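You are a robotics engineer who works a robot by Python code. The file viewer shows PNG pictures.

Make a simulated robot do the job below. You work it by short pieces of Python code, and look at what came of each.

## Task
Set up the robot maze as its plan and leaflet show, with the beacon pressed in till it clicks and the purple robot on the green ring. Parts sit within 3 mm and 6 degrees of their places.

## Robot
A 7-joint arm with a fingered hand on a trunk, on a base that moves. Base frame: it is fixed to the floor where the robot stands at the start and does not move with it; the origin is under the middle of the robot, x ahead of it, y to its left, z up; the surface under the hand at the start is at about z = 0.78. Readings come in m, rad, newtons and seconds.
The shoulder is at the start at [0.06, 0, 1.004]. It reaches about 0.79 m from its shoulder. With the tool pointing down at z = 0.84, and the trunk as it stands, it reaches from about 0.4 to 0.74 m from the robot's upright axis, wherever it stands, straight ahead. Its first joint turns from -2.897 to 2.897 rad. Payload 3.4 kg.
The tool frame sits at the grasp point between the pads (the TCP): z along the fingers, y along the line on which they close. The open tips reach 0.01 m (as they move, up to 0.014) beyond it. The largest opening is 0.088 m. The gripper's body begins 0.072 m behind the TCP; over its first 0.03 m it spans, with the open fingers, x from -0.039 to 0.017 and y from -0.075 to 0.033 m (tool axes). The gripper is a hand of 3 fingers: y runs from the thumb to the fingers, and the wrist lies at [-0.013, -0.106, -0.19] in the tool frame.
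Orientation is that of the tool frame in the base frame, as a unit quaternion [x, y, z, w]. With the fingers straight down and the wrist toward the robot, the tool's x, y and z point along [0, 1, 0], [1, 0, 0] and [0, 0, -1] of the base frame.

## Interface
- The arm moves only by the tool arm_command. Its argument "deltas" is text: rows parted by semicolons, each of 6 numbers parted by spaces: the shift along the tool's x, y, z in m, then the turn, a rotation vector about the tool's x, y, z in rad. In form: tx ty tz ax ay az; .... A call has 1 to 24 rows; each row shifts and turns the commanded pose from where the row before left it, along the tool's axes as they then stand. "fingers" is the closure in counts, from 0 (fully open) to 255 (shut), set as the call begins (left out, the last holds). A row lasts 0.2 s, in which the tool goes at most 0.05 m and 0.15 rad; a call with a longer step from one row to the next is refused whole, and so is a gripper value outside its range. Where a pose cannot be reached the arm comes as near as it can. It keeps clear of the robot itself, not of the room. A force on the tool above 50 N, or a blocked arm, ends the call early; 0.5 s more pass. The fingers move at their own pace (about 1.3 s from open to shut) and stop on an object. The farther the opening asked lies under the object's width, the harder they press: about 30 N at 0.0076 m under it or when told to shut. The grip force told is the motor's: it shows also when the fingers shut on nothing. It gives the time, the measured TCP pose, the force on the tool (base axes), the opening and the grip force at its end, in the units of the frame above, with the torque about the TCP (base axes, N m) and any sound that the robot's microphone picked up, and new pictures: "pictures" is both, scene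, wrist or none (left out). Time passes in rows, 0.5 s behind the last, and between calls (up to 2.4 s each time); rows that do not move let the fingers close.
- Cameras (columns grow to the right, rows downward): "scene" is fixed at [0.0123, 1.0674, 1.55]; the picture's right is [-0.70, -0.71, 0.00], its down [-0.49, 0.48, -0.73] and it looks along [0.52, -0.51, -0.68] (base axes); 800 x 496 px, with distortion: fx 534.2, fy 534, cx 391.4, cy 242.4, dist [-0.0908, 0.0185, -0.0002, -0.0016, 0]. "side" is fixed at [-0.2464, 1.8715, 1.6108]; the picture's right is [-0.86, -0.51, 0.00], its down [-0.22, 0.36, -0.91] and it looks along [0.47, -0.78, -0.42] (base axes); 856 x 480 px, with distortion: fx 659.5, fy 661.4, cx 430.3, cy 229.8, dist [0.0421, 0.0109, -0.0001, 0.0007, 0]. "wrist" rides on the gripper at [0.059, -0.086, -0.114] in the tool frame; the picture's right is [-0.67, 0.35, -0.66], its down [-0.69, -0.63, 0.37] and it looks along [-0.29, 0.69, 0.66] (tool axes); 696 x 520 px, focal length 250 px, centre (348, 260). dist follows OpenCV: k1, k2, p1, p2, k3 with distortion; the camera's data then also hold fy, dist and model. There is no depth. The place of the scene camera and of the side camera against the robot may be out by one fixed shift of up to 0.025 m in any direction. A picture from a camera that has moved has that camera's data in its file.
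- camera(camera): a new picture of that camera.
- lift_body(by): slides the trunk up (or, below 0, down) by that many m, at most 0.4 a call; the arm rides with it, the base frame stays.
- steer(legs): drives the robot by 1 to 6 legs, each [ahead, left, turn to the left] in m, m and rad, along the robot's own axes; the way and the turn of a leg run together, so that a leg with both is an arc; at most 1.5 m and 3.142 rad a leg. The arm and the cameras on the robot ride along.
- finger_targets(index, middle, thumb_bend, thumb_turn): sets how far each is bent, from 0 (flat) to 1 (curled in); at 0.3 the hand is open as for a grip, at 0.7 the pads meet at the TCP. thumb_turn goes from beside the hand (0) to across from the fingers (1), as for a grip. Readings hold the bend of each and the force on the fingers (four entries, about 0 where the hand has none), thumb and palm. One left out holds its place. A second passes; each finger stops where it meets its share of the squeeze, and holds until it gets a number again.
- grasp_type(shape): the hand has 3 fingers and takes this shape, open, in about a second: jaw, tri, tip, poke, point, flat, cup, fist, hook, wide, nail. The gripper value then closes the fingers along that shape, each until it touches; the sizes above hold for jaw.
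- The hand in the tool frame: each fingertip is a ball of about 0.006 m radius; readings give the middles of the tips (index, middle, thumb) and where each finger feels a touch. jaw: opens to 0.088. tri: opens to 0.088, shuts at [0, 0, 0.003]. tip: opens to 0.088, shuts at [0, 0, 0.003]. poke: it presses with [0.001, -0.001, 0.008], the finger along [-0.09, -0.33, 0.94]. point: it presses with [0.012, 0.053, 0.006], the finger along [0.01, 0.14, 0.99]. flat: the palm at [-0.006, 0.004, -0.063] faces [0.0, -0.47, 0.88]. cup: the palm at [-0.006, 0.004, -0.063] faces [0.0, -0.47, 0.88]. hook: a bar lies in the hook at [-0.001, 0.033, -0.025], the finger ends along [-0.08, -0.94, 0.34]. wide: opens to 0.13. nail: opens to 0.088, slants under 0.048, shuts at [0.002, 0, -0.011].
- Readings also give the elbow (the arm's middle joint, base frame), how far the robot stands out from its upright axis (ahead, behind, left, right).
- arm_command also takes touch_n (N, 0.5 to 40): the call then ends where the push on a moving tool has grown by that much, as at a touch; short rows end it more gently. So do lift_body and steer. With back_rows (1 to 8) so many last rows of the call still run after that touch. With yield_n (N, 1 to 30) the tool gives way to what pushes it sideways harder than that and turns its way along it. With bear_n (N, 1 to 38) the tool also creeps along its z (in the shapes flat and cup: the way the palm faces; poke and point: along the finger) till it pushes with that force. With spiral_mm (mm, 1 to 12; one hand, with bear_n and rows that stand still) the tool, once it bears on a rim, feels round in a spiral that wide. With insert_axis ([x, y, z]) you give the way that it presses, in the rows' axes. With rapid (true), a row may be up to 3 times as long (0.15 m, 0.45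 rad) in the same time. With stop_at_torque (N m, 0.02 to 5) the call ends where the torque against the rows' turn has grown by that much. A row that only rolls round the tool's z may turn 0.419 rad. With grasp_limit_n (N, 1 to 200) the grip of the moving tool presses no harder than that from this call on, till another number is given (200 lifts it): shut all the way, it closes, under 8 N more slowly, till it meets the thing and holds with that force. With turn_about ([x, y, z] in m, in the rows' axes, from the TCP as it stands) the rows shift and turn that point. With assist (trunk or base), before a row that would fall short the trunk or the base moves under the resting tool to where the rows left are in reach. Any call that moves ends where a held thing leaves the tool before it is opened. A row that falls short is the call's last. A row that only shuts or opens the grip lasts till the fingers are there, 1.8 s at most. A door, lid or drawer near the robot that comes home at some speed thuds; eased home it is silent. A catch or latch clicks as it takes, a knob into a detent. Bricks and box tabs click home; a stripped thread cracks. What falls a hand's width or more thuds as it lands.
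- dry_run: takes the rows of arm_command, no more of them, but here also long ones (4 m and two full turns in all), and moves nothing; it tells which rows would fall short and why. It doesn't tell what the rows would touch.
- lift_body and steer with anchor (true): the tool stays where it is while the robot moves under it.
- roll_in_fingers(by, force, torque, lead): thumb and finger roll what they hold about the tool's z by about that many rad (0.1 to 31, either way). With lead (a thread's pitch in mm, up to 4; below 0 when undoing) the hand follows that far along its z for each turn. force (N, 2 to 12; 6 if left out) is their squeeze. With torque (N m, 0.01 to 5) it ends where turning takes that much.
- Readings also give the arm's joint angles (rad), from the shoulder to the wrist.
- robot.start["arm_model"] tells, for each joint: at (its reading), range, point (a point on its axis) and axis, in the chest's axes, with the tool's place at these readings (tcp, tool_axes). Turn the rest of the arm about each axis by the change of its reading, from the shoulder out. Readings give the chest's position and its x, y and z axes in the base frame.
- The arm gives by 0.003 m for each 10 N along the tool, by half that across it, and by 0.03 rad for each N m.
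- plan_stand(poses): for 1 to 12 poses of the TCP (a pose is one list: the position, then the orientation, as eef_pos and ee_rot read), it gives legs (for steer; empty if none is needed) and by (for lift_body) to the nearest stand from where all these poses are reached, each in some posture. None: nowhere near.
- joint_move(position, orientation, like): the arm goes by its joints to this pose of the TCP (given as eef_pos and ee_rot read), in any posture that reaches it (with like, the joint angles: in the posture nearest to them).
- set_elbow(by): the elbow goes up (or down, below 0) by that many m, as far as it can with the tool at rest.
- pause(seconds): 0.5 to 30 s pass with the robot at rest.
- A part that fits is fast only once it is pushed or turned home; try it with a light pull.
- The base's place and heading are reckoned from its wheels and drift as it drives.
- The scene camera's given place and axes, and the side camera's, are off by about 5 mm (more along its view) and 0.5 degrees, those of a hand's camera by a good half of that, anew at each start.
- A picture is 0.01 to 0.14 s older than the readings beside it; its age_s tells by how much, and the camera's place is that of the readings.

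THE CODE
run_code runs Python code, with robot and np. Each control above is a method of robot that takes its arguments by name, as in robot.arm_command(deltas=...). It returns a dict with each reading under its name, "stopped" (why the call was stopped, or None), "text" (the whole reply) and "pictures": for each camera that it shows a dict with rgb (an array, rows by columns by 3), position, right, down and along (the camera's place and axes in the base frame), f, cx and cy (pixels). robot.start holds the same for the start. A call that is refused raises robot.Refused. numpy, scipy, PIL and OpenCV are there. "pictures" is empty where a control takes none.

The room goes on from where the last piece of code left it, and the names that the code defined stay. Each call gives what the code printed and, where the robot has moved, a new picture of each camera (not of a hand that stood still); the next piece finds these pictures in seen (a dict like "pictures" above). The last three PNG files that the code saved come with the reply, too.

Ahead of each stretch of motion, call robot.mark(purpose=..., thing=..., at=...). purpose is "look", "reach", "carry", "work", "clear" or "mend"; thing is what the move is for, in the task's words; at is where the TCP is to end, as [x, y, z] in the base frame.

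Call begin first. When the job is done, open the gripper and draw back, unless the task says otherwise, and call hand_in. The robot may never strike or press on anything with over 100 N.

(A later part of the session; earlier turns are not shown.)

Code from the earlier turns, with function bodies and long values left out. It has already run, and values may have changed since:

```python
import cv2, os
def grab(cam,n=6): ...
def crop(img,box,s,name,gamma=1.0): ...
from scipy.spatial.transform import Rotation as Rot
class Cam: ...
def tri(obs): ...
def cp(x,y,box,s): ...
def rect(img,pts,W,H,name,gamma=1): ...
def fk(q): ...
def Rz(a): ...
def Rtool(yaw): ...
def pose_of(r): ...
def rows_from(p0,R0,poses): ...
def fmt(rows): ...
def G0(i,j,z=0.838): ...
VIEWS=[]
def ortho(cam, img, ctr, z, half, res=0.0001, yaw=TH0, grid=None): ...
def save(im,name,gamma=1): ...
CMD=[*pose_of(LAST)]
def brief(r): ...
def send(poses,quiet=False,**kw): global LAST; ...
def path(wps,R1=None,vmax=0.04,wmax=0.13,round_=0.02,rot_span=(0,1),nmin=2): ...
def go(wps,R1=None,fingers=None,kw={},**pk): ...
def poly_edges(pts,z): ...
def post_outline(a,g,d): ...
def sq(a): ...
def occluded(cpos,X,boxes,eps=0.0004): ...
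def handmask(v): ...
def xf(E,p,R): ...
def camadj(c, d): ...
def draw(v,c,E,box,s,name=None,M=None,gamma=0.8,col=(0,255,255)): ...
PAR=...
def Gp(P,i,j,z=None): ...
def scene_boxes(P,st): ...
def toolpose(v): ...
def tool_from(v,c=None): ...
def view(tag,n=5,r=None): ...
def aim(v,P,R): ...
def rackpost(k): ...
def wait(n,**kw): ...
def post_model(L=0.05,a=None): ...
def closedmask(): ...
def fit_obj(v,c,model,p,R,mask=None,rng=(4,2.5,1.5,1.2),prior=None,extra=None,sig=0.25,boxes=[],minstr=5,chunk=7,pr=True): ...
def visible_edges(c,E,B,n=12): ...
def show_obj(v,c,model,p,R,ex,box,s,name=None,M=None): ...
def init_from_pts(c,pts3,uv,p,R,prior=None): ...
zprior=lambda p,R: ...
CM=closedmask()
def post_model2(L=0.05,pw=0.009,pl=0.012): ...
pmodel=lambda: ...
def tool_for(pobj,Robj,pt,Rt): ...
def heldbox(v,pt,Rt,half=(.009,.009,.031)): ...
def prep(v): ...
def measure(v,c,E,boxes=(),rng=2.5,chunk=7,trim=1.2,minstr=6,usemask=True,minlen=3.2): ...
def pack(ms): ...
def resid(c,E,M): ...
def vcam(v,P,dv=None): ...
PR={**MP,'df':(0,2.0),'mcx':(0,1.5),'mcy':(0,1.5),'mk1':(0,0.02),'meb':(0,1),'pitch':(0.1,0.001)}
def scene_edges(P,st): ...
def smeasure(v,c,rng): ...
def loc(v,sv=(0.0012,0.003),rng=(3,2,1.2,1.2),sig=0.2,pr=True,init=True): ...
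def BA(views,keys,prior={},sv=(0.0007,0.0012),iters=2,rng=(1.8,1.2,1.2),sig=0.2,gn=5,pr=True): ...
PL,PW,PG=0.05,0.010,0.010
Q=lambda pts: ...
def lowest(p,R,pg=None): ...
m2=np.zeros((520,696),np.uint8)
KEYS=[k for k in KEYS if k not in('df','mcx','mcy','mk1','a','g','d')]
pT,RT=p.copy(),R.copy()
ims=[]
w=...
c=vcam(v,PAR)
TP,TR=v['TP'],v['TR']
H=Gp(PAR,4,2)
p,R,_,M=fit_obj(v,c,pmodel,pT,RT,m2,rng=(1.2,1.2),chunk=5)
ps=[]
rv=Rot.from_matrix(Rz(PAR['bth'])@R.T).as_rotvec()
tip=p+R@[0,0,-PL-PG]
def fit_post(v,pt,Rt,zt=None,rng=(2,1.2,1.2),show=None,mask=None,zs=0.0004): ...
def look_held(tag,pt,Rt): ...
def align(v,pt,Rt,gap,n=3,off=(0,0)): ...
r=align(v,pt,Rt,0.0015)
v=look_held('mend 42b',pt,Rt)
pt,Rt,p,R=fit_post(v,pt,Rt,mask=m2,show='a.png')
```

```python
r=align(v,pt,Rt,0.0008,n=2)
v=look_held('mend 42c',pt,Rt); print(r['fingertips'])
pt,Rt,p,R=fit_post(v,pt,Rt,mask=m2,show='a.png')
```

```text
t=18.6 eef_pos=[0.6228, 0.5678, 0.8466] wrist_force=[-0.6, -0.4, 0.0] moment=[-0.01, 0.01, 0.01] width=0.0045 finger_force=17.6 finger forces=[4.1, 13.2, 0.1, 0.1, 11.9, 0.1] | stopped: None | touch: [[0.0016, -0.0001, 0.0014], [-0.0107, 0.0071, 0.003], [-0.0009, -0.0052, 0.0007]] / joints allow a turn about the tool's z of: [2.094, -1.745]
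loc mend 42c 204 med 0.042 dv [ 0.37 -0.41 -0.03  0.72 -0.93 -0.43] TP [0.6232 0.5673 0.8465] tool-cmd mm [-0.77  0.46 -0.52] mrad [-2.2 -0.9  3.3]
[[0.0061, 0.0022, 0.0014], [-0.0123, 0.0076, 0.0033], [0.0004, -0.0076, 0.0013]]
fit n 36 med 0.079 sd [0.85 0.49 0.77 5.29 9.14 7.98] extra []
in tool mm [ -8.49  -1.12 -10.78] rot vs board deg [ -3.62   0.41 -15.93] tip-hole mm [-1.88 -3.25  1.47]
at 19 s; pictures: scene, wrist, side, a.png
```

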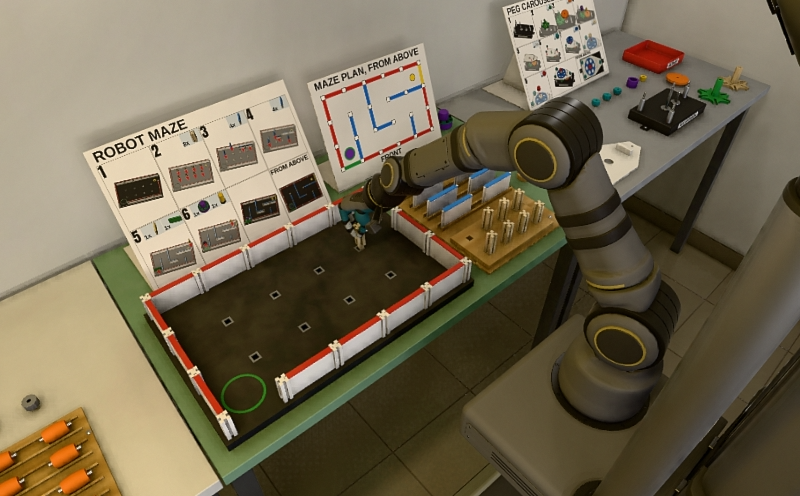

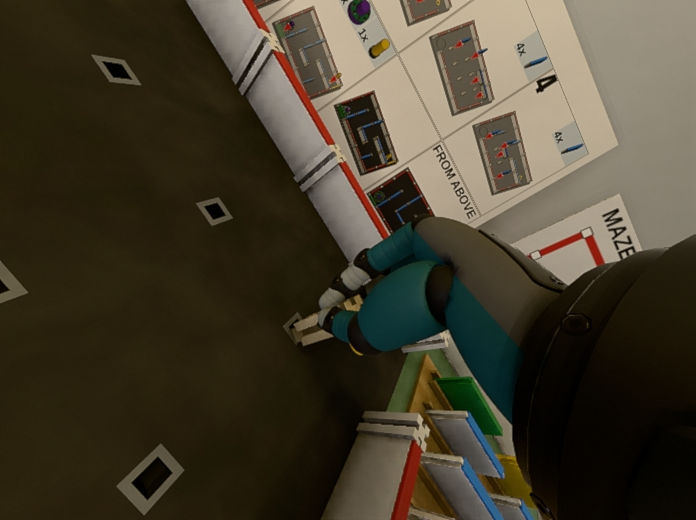

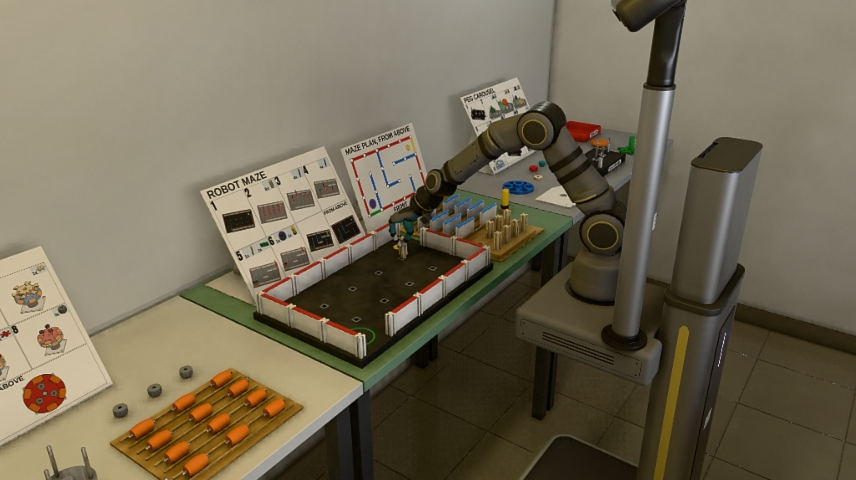

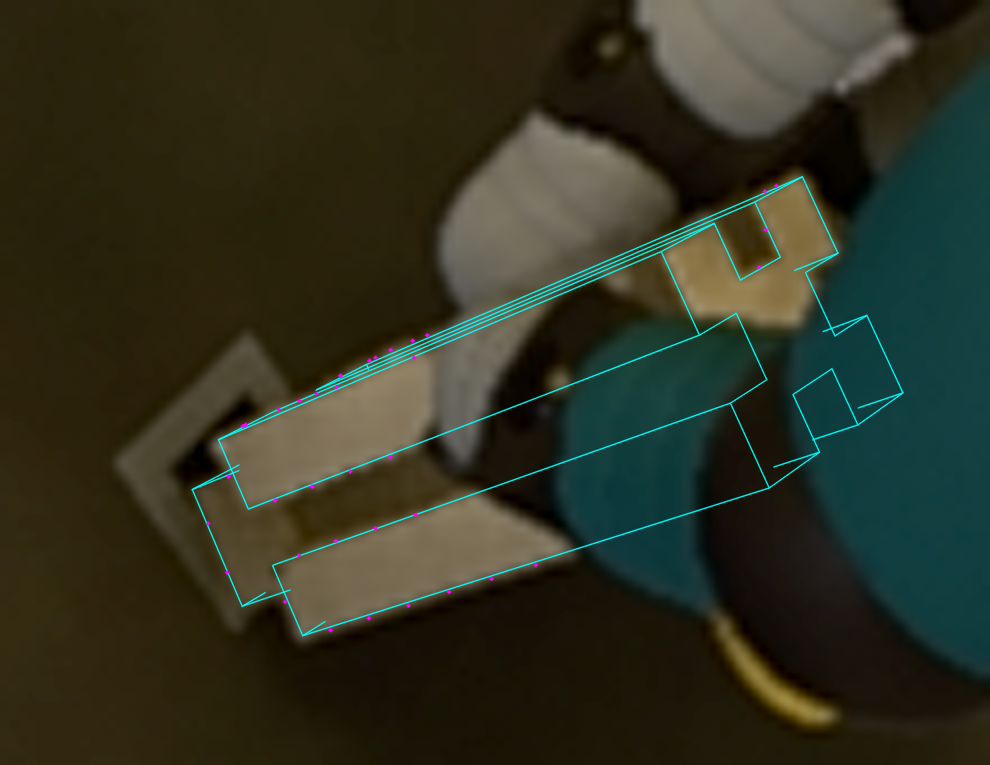

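```python
ps=[]
rv=Rot.from_matrix(Rz(PAR['bth'])@R.T).as_rotvec(); tip=p+R@[0,0,-PL-PG]
for s,dz in [(0.05,0.003),(0.35,0.0035),(0.7,0.0035),(0.95,0.003),(1,0.0025),(1,0.0025)]:
    Ro=Rot.from_rotvec(rv*s).as_matrix()@R; tp=tip+(H-tip)*s; tp[2]=H[2]+dz
    ps.append(aim(v,*tool_for(tp+Ro@[0,0,PL+PG],Ro,pt,Rt)))
r=send(ps,grasp_limit_n=13)
v=look_held('mend 42d',pt,Rt); print(r['fingertips'])
pt,Rt,p,R=fit_post(v,pt,Rt,mask=m2,show='a.png')
```

```text
t=20.3 eef_pos=[0.6219, 0.5673, 0.8473] wrist_force=[0.2, 0.0, 0.7] moment=[-0.01, -0.02, -0.02] width=0.0037 finger_force=12.9 finger forces=[3.0, 13.7, 0.0, 0.0, 9.5, 0.0] | stopped: None | touch: [[0.0013, -0.0004, 0.0021], [-0.0085, 0.0082, 0.004], [-0.0019, -0.006, 0.0021]] / joints allow a turn about the tool's z of: [2.618, -1.571]
loc mend 42d 245 med 0.054 dv [ 0.36 -1.14  0.22 -0.22 -0.54 -0.88] TP [0.6214 0.5685 0.8474] tool-cmd mm [-1.34  1.62 -1.28] mrad [0.2 1.6 0.2]
[[0.0051, 0.0025, 0.0004], [-0.0098, 0.0102, 0.0045], [-0.0012, -0.0087, 0.0012]]
fit n 37 med 0.159 sd [ 1.26  0.38  1.13  7.09 12.34 11.51] extra []
in tool mm [-11.74   2.18  -5.2 ] rot vs board deg [2.63 1.4  5.33] tip-hole mm [ 2.55  2.32 -3.5 ]
at 20 s; pictures: scene, wrist, side, a.png
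```

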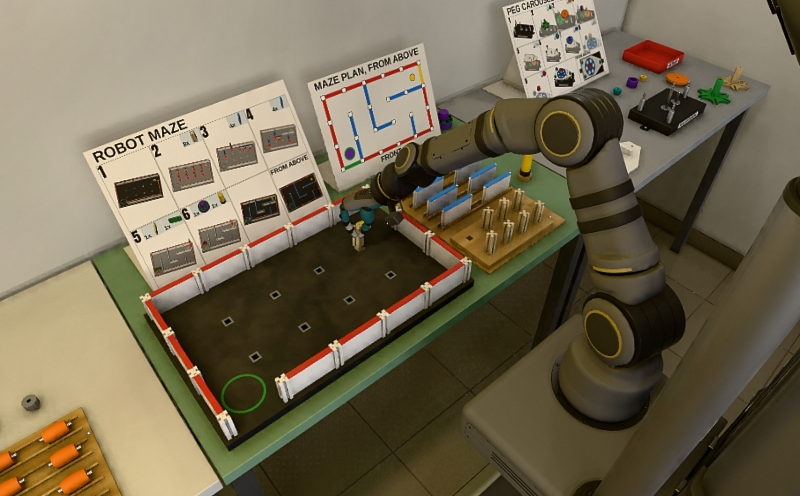

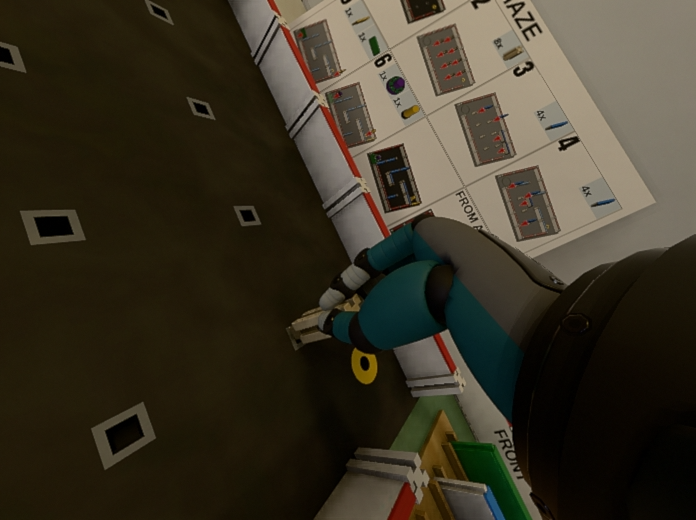

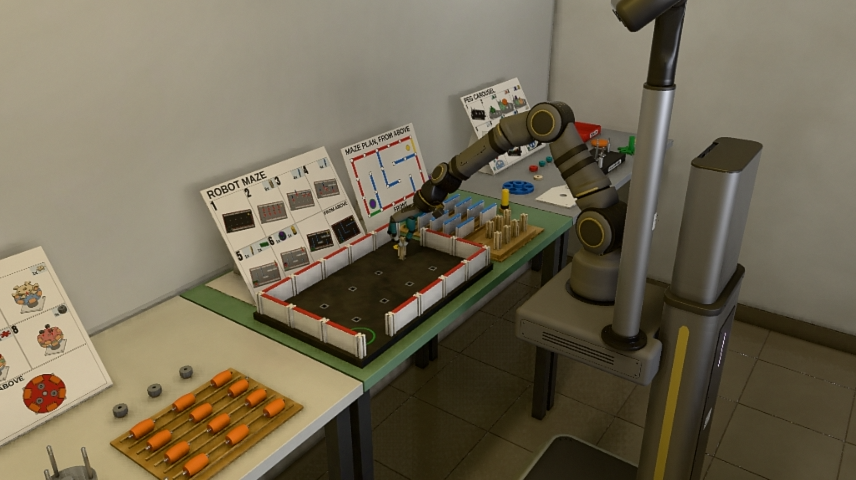

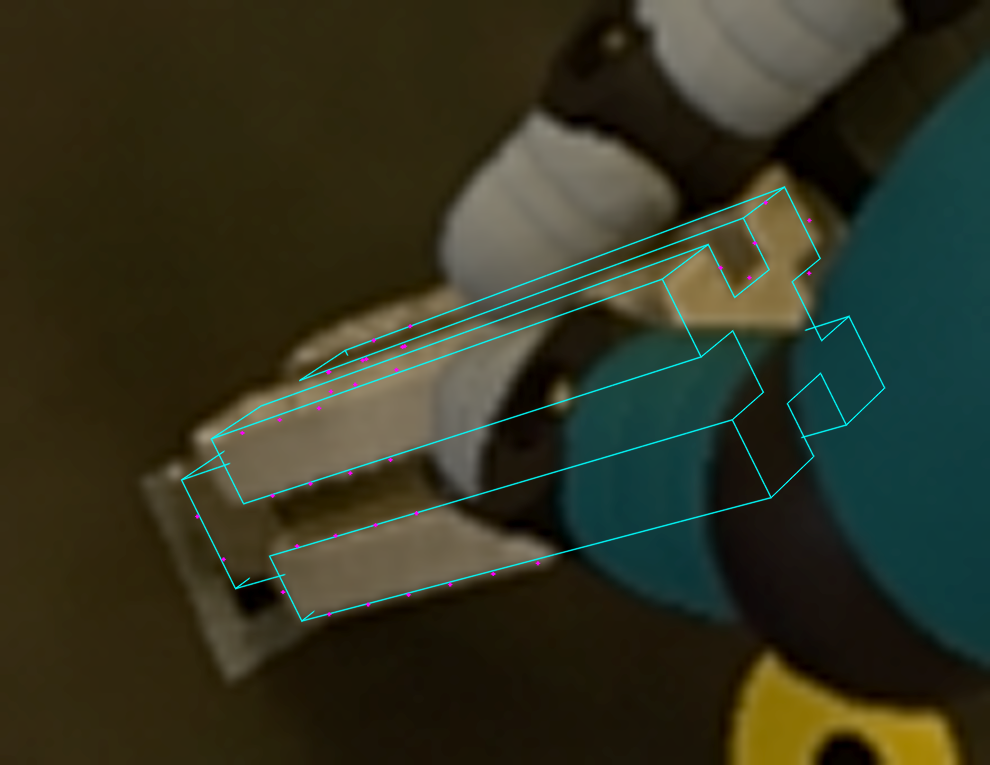

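```python
def score_obj(v,c,E,B,p,R,mask):
    vv=dict(v); vv['hm']=mask; Ew=xf(E,p,R)
    M=pack(measure(vv,c,Ew,[(p+R@b,R,h) for b,h in B],rng=1.2,minstr=5,chunk=5))
    if M is None: return 0
    e=resid(c,Ew,M)/M['w']; return float(np.sum(M['w']*np.exp(-(e/0.25)**2)))
def multi(v,model,pt,Rt,mask,zt,zs=0.0008,n=14,sp=(0.0012,0.04,0.08),piv=(0,0,-0.012),seed=0,chunk=5):
    TP,TR=v['TP'],v['TR']; c=vcam(v,PAR); rg=np.random.default_rng(seed); prep(v); res=[]; E,B=model()
    zp=lambda p,R:[((TR.T@(p-TP))[2]-zt)/zs]
    for k in range(n):
        p,R=TP+TR@pt,TR@Rt
        if k:
            R2=Rot.from_rotvec(rg.normal(size=3)*[sp[1],sp[1],sp[2]]).as_matrix()@R
            p=p+R@piv-R2@piv+rg.normal(size=3)*[sp[0],sp[0],0]; R=R2
        try: p,R,_,M=fit_obj(v,c,model,p,R,mask,rng=(3,2,1.2,1.2),prior=zp,chunk=chunk,pr=False)
        except Exception as e: continue
        res.append((score_obj(v,c,E,B,p,R,mask),p,R))
    res.sort(key=lambda a:-a[0]); print('scores',[round(a[0],1) for a in res[:6]])
    return TR.T@(res[0][1]-TP),TR.T@res[0][2]
w=VIEWS[-3]
pt0=np.array([-9.2,-0.7,-10])*1e-3
pt,Rt=multi(v,pmodel,pt0,v['TR'].T@Rot.from_rotvec([0.05,0,0.17]).as_matrix()@Rz(PAR['bth']),m2,-0.010,n=20)
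pt,Rt,p,R=fit_post(v,pt,Rt,mask=m2,rng=(1.2,1.2),show='a.png')
```

```text
scores [28.3, 28.3, 28.3, 28.3, 28.3, 28.3]
fit n 41 med 0.064 sd [0.78 0.19 0.68 3.69 8.52 9.1 ] extra []
in tool mm [-9.94  0.56 -8.01] rot vs board deg [ 3.43  1.37 11.79] tip-hole mm [-0.03  3.98 -0.78]
at 20 s; pictures: a.png
```

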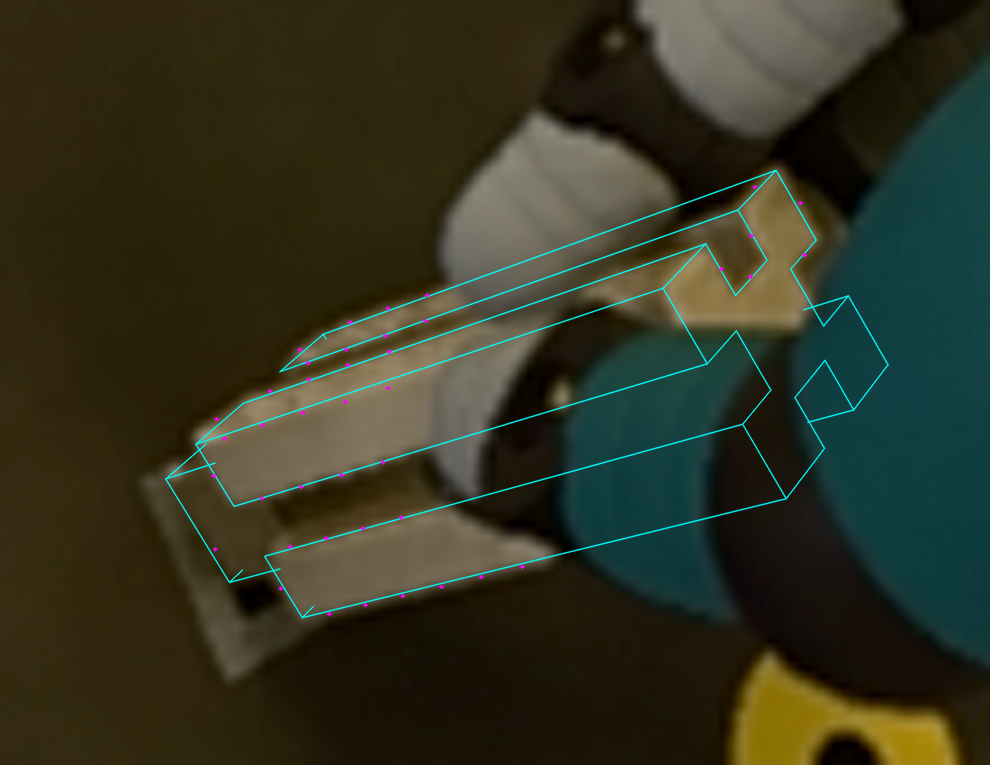

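```python
pt,Rt,p,R=fit_post(v,pt,Rt,zt=-0.0096,mask=m2,rng=(1.2,1.2))
ps=[]
rv=Rot.from_matrix(Rz(PAR['bth'])@R.T).as_rotvec(); tip=p+R@[0,0,-PL-PG]
for s,dz in [(0.05,0.003),(0.4,0.0035),(0.8,0.0035),(1,0.003),(1,0.002)]:
    Ro=Rot.from_rotvec(rv*s).as_matrix()@R; tp=tip+(H-tip)*s; tp[2]=H[2]+dz
    ps.append(aim(v,*tool_for(tp+Ro@[0,0,PL+PG],Ro,pt,Rt)))
r=send(ps)
v=look_held('mend 42e',pt,Rt); print(r['fingertips'])
pt,Rt=multi(v,pmodel,pt,Rt,m2,-0.0096,n=6)
fit_post(v,pt,Rt,mask=m2,rng=(1.2,1.2))
pt,Rt,p,R=fit_post(v,pt,Rt,zt=-0.0096,mask=m2,rng=(1.2,1.2),show='a.png')
```

```text
fit n 41 med 0.101 sd [0.41 0.13 0.33 3.18 5.66 8.39] extra []
in tool mm [-9.11 -0.52 -9.33] rot vs board deg [ 3.13  0.62 11.2 ] tip-hole mm [-0.63  4.04  0.41]
t=21.7 eef_pos=[0.624, 0.5678, 0.8492] wrist_force=[-0.3, -0.1, -0.4] moment=[-0.03, -0.01, -0.01] width=0.0039 finger_force=13.2 finger forces=[3.0, 14.0, 0.1, 0.0, 9.9, 0.0] | stopped: None | touch: [[0.0022, -0.0003, 0.0021], [-0.009, 0.0092, 0.004], [-0.0017, -0.0061, 0.0021]] / joints allow a turn about the tool's z of: [2.269, -1.745]
loc mend 42e 218 med 0.053 dv [-0.04  0.26 -1.23  0.22 -0.64  1.46] TP [0.6233 0.5675 0.849 ] tool-cmd mm [-0.89  1.62 -0.85] mrad [2.7 1.4 2.3]
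[[0.006, 0.0023, 0.0004], [-0.0098, 0.0102, 0.0045], [-0.0012, -0.0087, 0.0012]]
scores [31.9, 31.6, 31.6, 31.4, 31.4, 8.7]
fit n 46 med 0.079 sd [0.65 0.31 0.57 4.22 6.8  8.79] extra []
in tool mm [-9.8   0.39 -8.37] rot vs board deg [2.07 1.06 1.21] tip-hole mm [0.45 1.62 1.6 ]
fit n 46 med 0.100 sd [0.37 0.18 0.31 3.27 4.66 7.75] extra []
in tool mm [-9.17 -0.4  -9.35] rot vs board deg [1.78 0.58 0.79] tip-hole mm [-0.03  1.8   2.47]
at 22 s; pictures: scene, wrist, side, a.png
```

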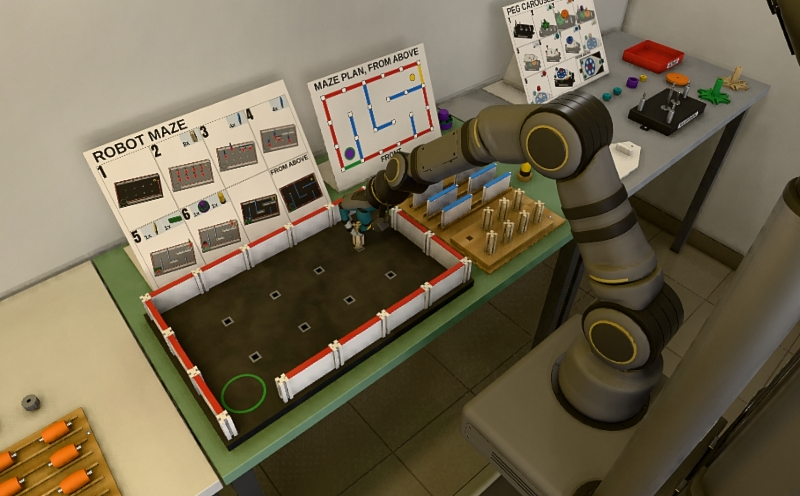

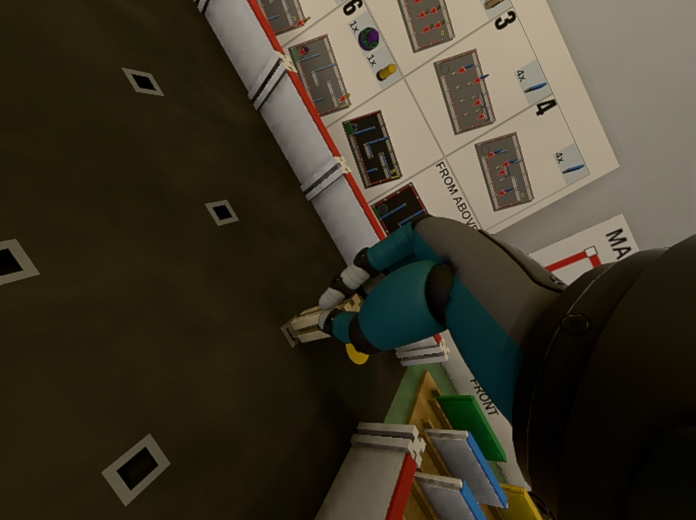

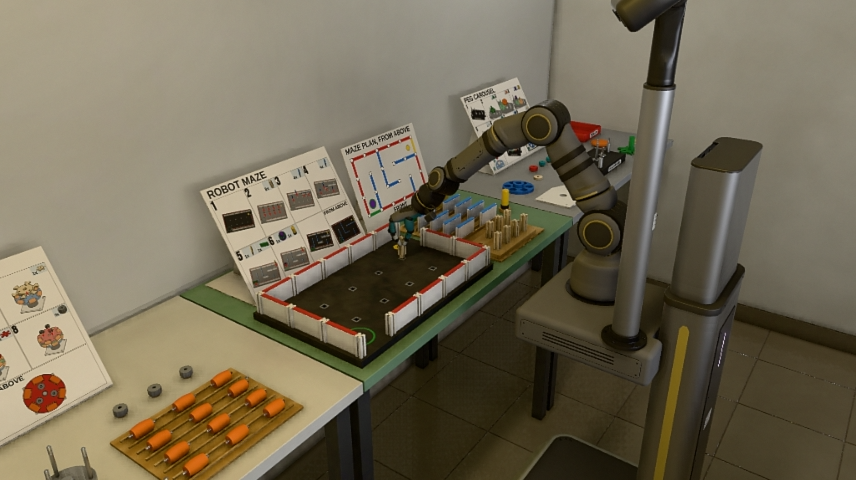

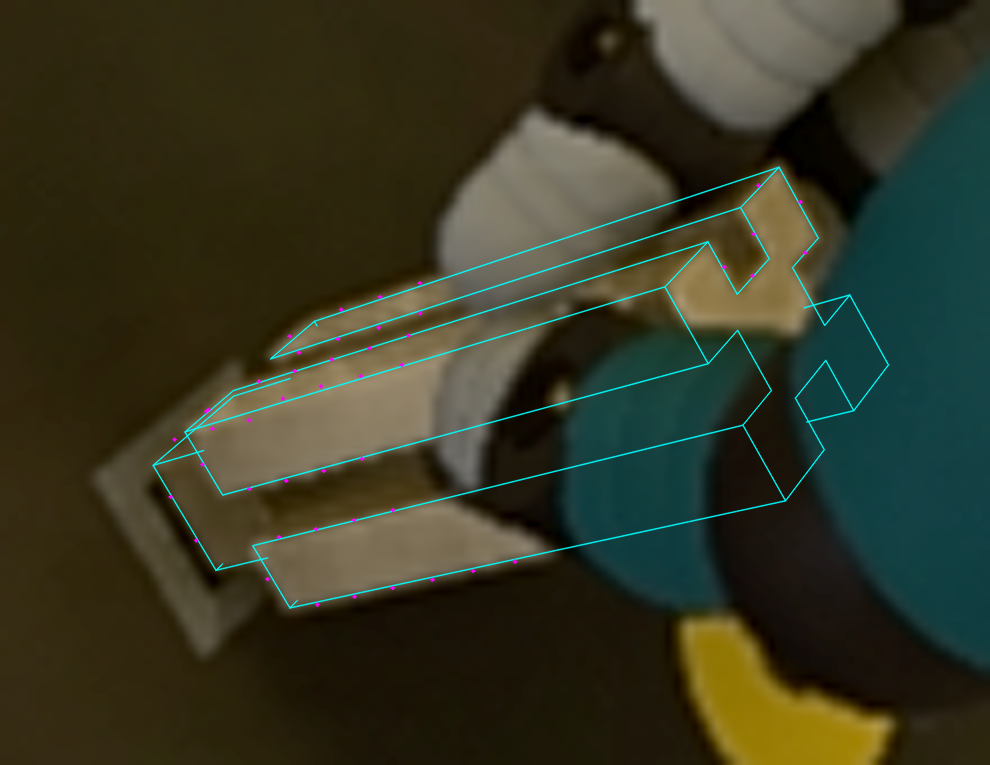

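```python
pt,Rt,p,R=fit_post(v,pt,Rt,zt=-0.0088,mask=m2,rng=(1.2,1.2))
r=align(v,pt,Rt,0.001,n=2)
v=look_held('mend 42f',pt,Rt); print(r['fingertips'])
pt,Rt=multi(v,pmodel,pt,Rt,m2,-0.0088,n=6)
fit_post(v,pt,Rt,mask=m2,rng=(1.2,1.2))
pt,Rt,p,R=fit_post(v,pt,Rt,zt=-0.0088,mask=m2,rng=(1.2,1.2),show='a.png')
```

```text
fit n 46 med 0.074 sd [0.37 0.19 0.31 3.37 4.81 8.35] extra []
in tool mm [-9.6   0.13 -8.69] rot vs board deg [1.98 0.89 1.1 ] tip-hole mm [0.31 1.68 1.89]
t=22.8 eef_pos=[0.6232, 0.5667, 0.8481] wrist_force=[0.3, 0.7, 1.0] moment=[0.04, 0.02, 0.02] width=0.0039 finger_force=12.8 finger forces=[2.9, 14.2, 0.0, 0.1, 9.8, 0.1] | stopped: None | touch: [[0.0018, 0.0005, 0.0022], [-0.0091, 0.0084, 0.0039], [-0.0014, -0.0057, 0.0027]] / joints allow a turn about the tool's z of: [2.269, -1.745]
loc mend 42f 214 med 0.058 dv [ 0.09  0.03  0.38 -0.35 -0.98  0.08] TP [0.6228 0.5671 0.8482] tool-cmd mm [-0.45  1.13 -0.45] mrad [0.4 1.1 2. ]
[[0.006, 0.0023, 0.0004], [-0.0098, 0.0102, 0.0045], [-0.0012, -0.0087, 0.0012]]
scores [33.2, 33.2, 32.8, 32.7, 32.7, 14.3]
fit n 47 med 0.079 sd [0.65 0.34 0.55 3.96 6.57 8.6 ] extra []
in tool mm [-9.67  0.22 -8.61] rot vs board deg [-0.08  0.04 -0.2 ] tip-hole mm [ 0.51 -0.6   1.35]
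fit n 47 med 0.078 sd [0.37 0.2  0.29 3.15 4.71 8.2 ] extra []
in tool mm [-9.58  0.11 -8.75] rot vs board deg [-0.11 -0.04 -0.25] tip-hole mm [ 0.44 -0.57  1.48]
at 23 s; pictures: scene, wrist, side, a.png
```

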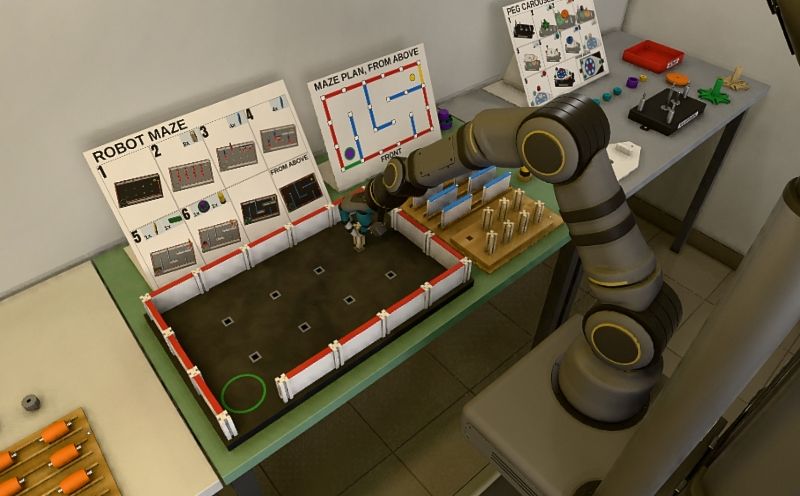

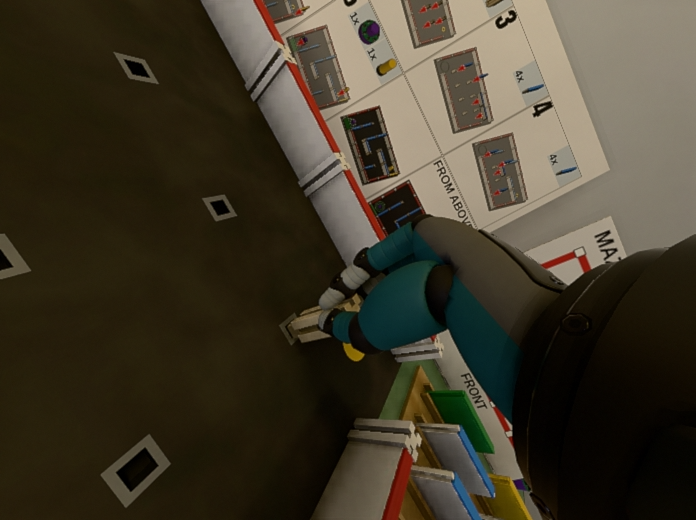

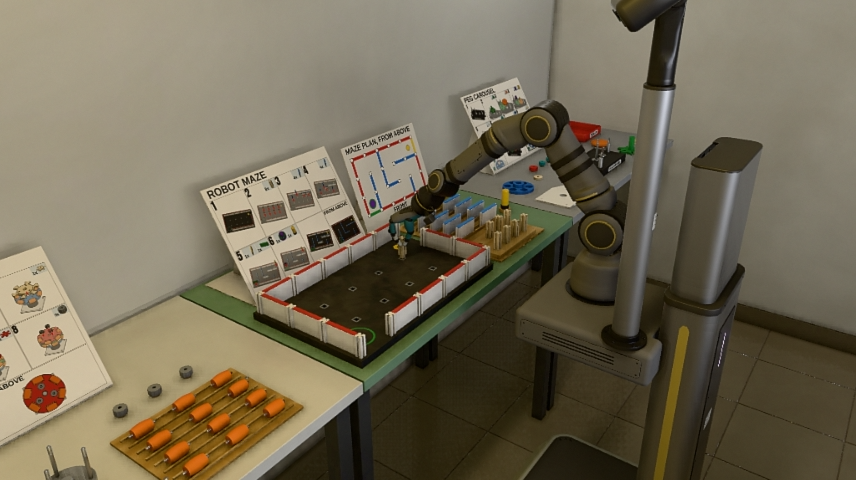

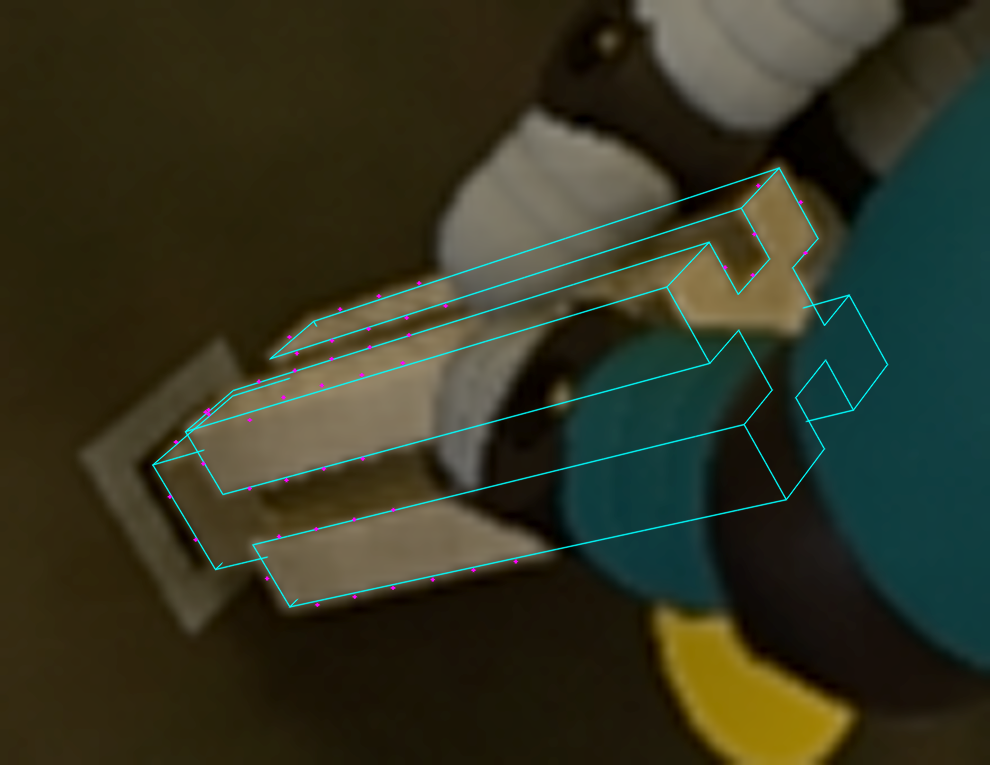

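```python
Pc=CMD[0]+np.array([-0.00044,0.00057,-0.0005])
r=send([(Pc,CMD[1]),(Pc-[0,0,0.0004],CMD[1]),(Pc-[0,0,0.0011],CMD[1]),(Pc-[0,0,0.002],CMD[1]),(Pc-[0,0,0.002],CMD[1]),(Pc-[0,0,0.002],CMD[1])])
v=look_held('mend 42g',pt,Rt); print(r['fingertips'])
pt,Rt=multi(v,pmodel,pt,Rt,m2,-0.0088,n=6)
fit_post(v,pt,Rt,mask=m2,rng=(1.2,1.2))
pt,Rt,p,R=fit_post(v,pt,Rt,zt=-0.0088,mask=m2,rng=(1.2,1.2),show='a.png')
```

```text
t=24.0 eef_pos=[0.6215, 0.5681, 0.845] wrist_force=[0.1, -0.3, 0.7] moment=[0.03, 0.0, 0.01] width=0.003 finger_force=13.8 finger forces=[3.2, 13.4, 0.0, 0.0, 9.1, 0.0] | stopped: None | mean force: [0.39, 0.19, -0.05] / touch: [[0.0021, 0.0006, 0.0013], [-0.0094, 0.008, 0.0037], [-0.0018, -0.005, 0.0018]] / joints allow a turn about the tool's z of: [2.269, -1.92]
loc mend 42g 216 med 0.051 dv [-0.67 -1.    1.04 -0.08 -1.43 -0.95] TP [0.6217 0.5672 0.846 ] tool-cmd mm [-1.1   0.75 -0.19] mrad [-1.1 -0.8  1.1]
[[0.0045, 0.0004, 0.0023], [-0.0098, 0.0102, 0.0045], [-0.0012, -0.0087, 0.0012]]
scores [30.4, 30.4, 30.4, 30.4, 24.7, 11.4]
fit n 44 med 0.074 sd [0.69 0.35 0.58 4.33 8.12 8.24] extra []
in tool mm [-9.72 -0.06 -8.27] rot vs board deg [-0.64 -1.05 -0.12] tip-hole mm [ 0.3  -1.13 -1.21]
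fit n 44 med 0.075 sd [0.38 0.2  0.3  3.4  5.84 7.93] extra []
in tool mm [-9.47 -0.39 -8.68] rot vs board deg [-0.75 -1.29 -0.24] tip-hole mm [ 0.13 -1.05 -0.85]
at 24 s; pictures: scene, wrist, side, a.png
```

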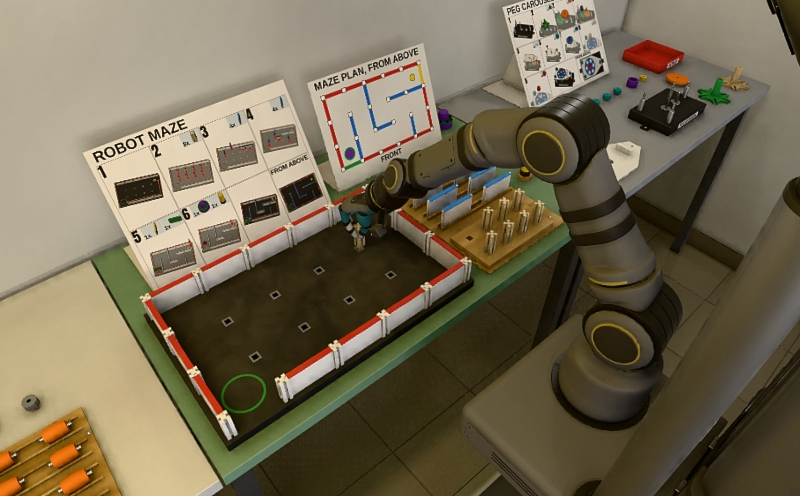

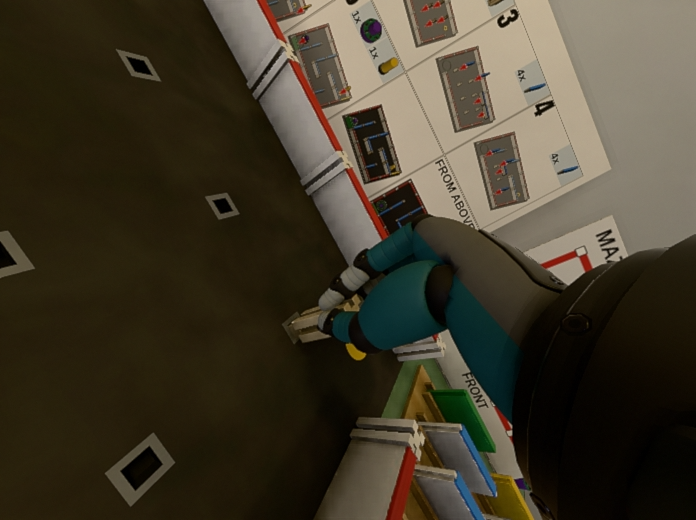

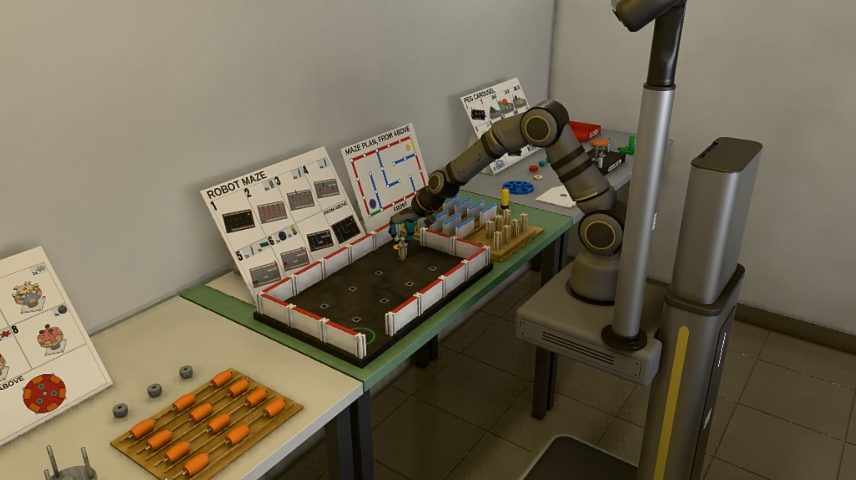

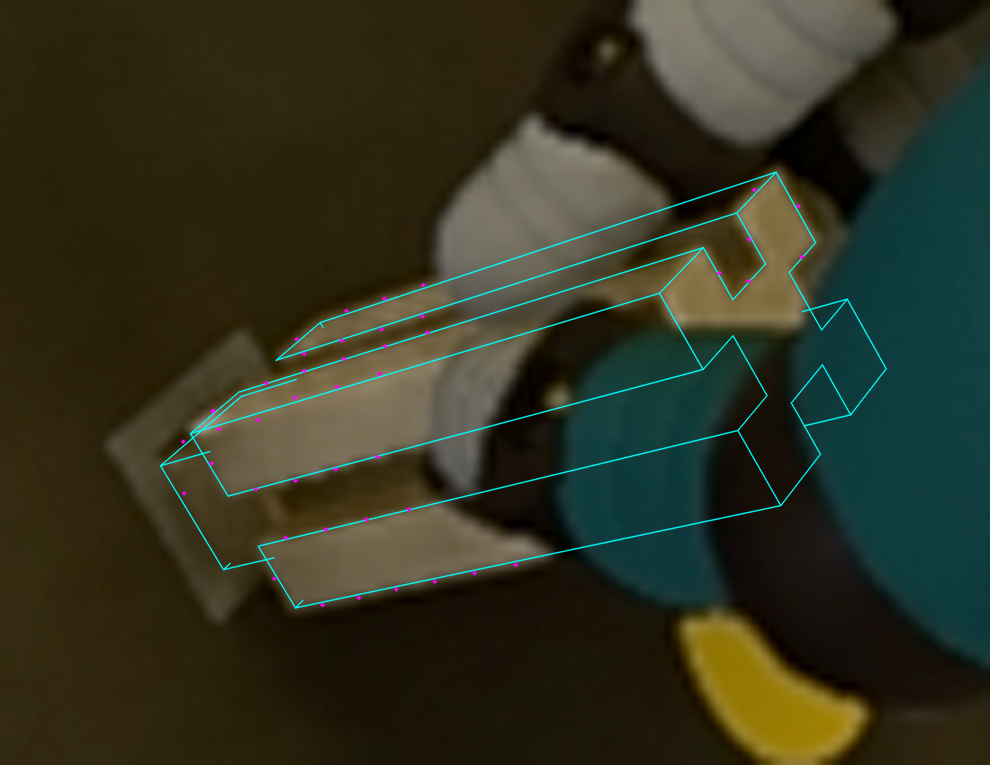

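```python
def stretch(v,box,s,lo,hi,E=None):
    x0,y0,x1,y1=box
    im=cv2.resize(v['fl'][y0:y1,x0:x1],None,fx=s,fy=s,interpolation=cv2.INTER_CUBIC); im=np.clip((im-lo)/(hi-lo)*255,0,255).astype(np.uint8)
    if E is not None:
        c=vcam(v,PAR); f=lambda p:tuple(np.round(((p-[x0,y0]+.5)*s-.5)*16).astype(int).tolist())
        for A,B in E: cv2.line(im,f(c.proj(A)),f(c.proj(B)),(0,255,255),1,cv2.LINE_AA,4)
    return im
so=xf(np.r_[poly_edges(sq(PAR['so']),0),poly_edges(sq(PAR['si']),0)],H,Rz(PAR['bth']))
save(np.vstack([np.hstack([stretch(w,(275,305,320,352),15,0,110,E) for w in VIEWS[-2:]]) for E in (None,so)]),'a.png')
```

```text
at 24 s; pictures: a.png
```

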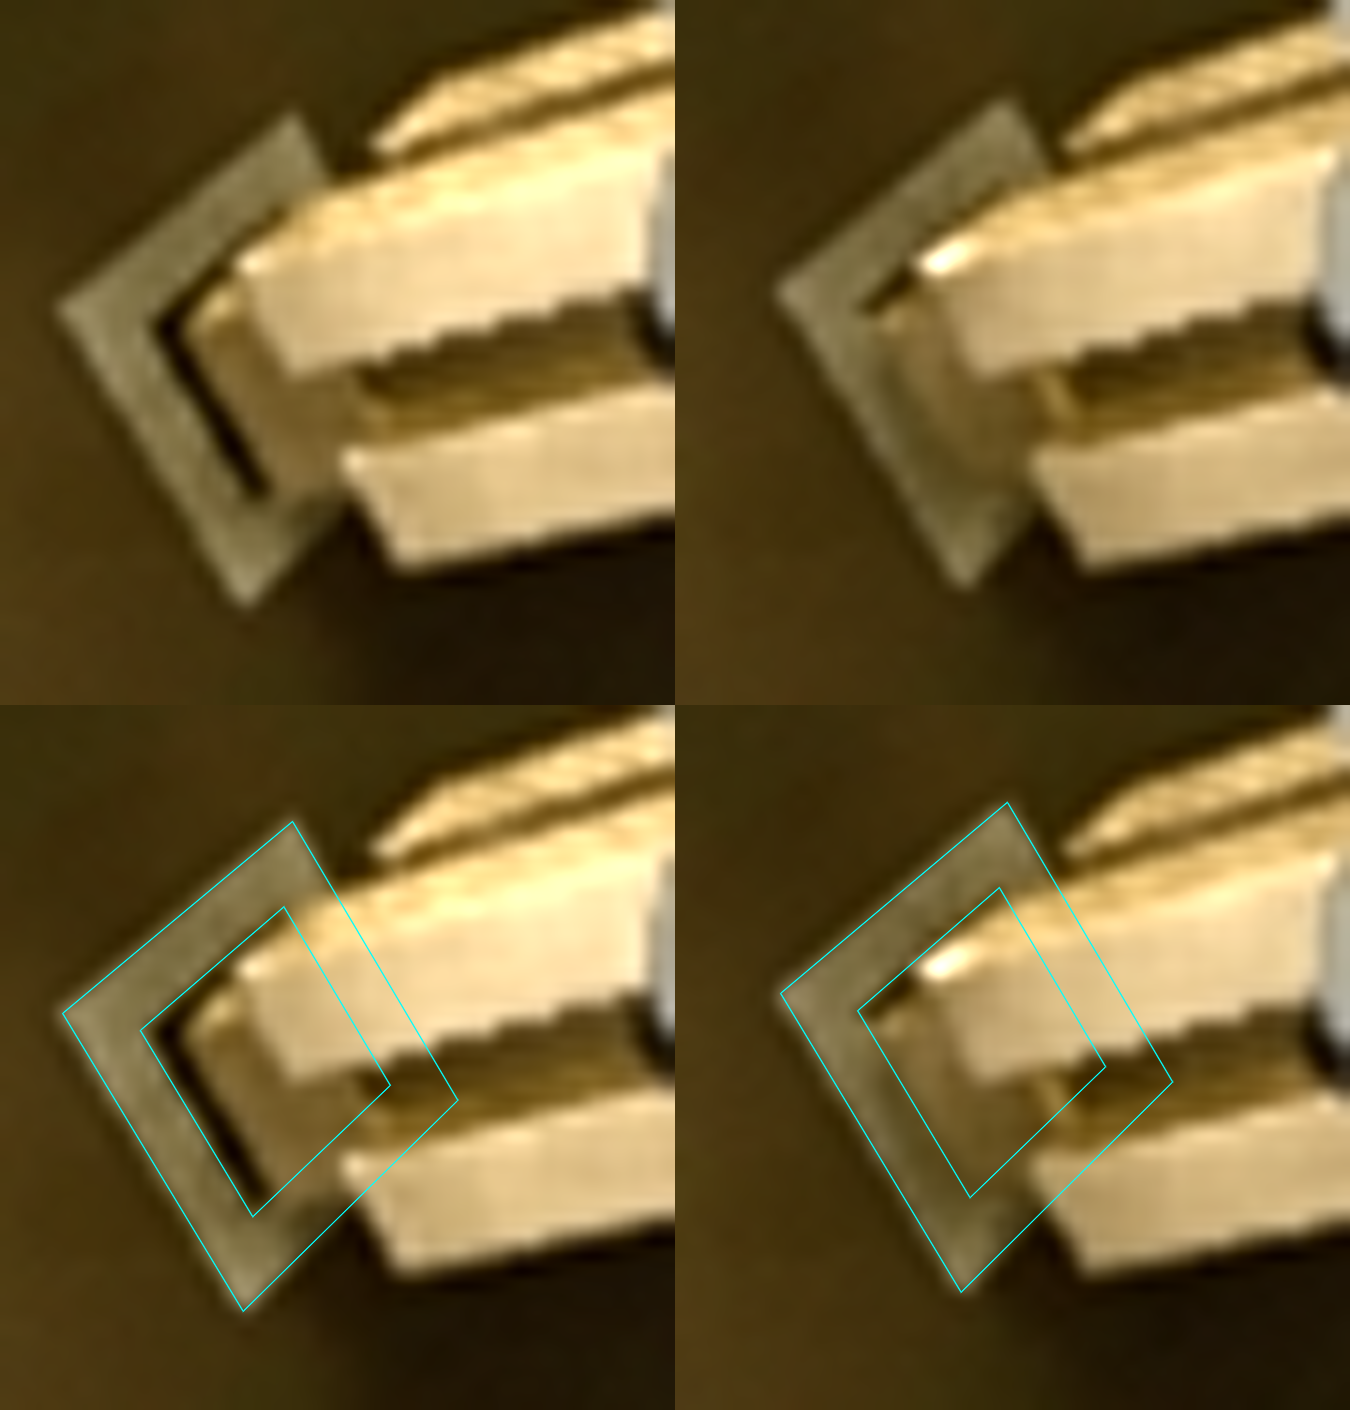

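```python
Pc=CMD[0]+np.array([0.0,0.0008,0])
r=send([(Pc,CMD[1]),(Pc-[0,0,0.0003],CMD[1]),(Pc-[0,0,0.0009],CMD[1]),(Pc-[0,0,0.0016],CMD[1]),(Pc-[0,0,0.0023],CMD[1]),(Pc-[0,0,0.0023],CMD[1]),(Pc-[0,0,0.0023],CMD[1])],touch_n=2.5)
v=look_held('mend 42h',pt,Rt); print(r['fingertips'])
pt,Rt=multi(v,pmodel,pt,Rt,m2,-0.0088,n=6)
fit_post(v,pt,Rt,mask=m2,rng=(1.2,1.2))
pt,Rt,p,R=fit_post(v,pt,Rt,zt=-0.0088,mask=m2,rng=(1.2,1.2),show='a.png')
```

```text
t=25.6 eef_pos=[0.6228, 0.569, 0.8436] wrist_force=[-0.5, 0.1, 0.6] moment=[0.04, -0.03, -0.01] width=0.0003 finger_force=12.9 finger forces=[3.1, 13.6, 0.1, 0.0, 10.0, 0.0] | stopped: None | mean force: [0.31, 0.11, 0.13] / touch: [[0.0023, 0.0004, 0.003], [-0.0098, 0.008, 0.0038], [-0.0003, -0.005, 0.0032]] / joints allow a turn about the tool's z of: [2.269, -1.745]
loc mend 42h 215 med 0.053 dv [ 0.3  -0.66 -0.75  0.6  -0.79 -0.25] TP [0.6217 0.5691 0.8441] tool-cmd mm [-1.08  1.75  0.21] mrad [-0.7 -0.5  1.2]
[[0.0053, 0.0006, 0.0031], [-0.0107, 0.0094, 0.0036], [0.0002, -0.0071, 0.0018]]
scores [27.7, 27.7, 26.5, 26.5, 26.5, 12.9]
fit n 40 med 0.091 sd [0.75 0.39 0.62 4.81 9.04 8.63] extra []
in tool mm [-9.55 -0.64 -8.14] rot vs board deg [-1.62 -2.14 -3.51] tip-hole mm [ 0.81 -0.4  -3.25]
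fit n 40 med 0.103 sd [0.39 0.21 0.3  3.63 6.33 8.13] extra []
in tool mm [-9.2  -1.1  -8.67] rot vs board deg [-1.77 -2.48 -3.68] tip-hole mm [ 0.59 -0.29 -2.77]
at 26 s; pictures: scene, wrist, side, a.png
```

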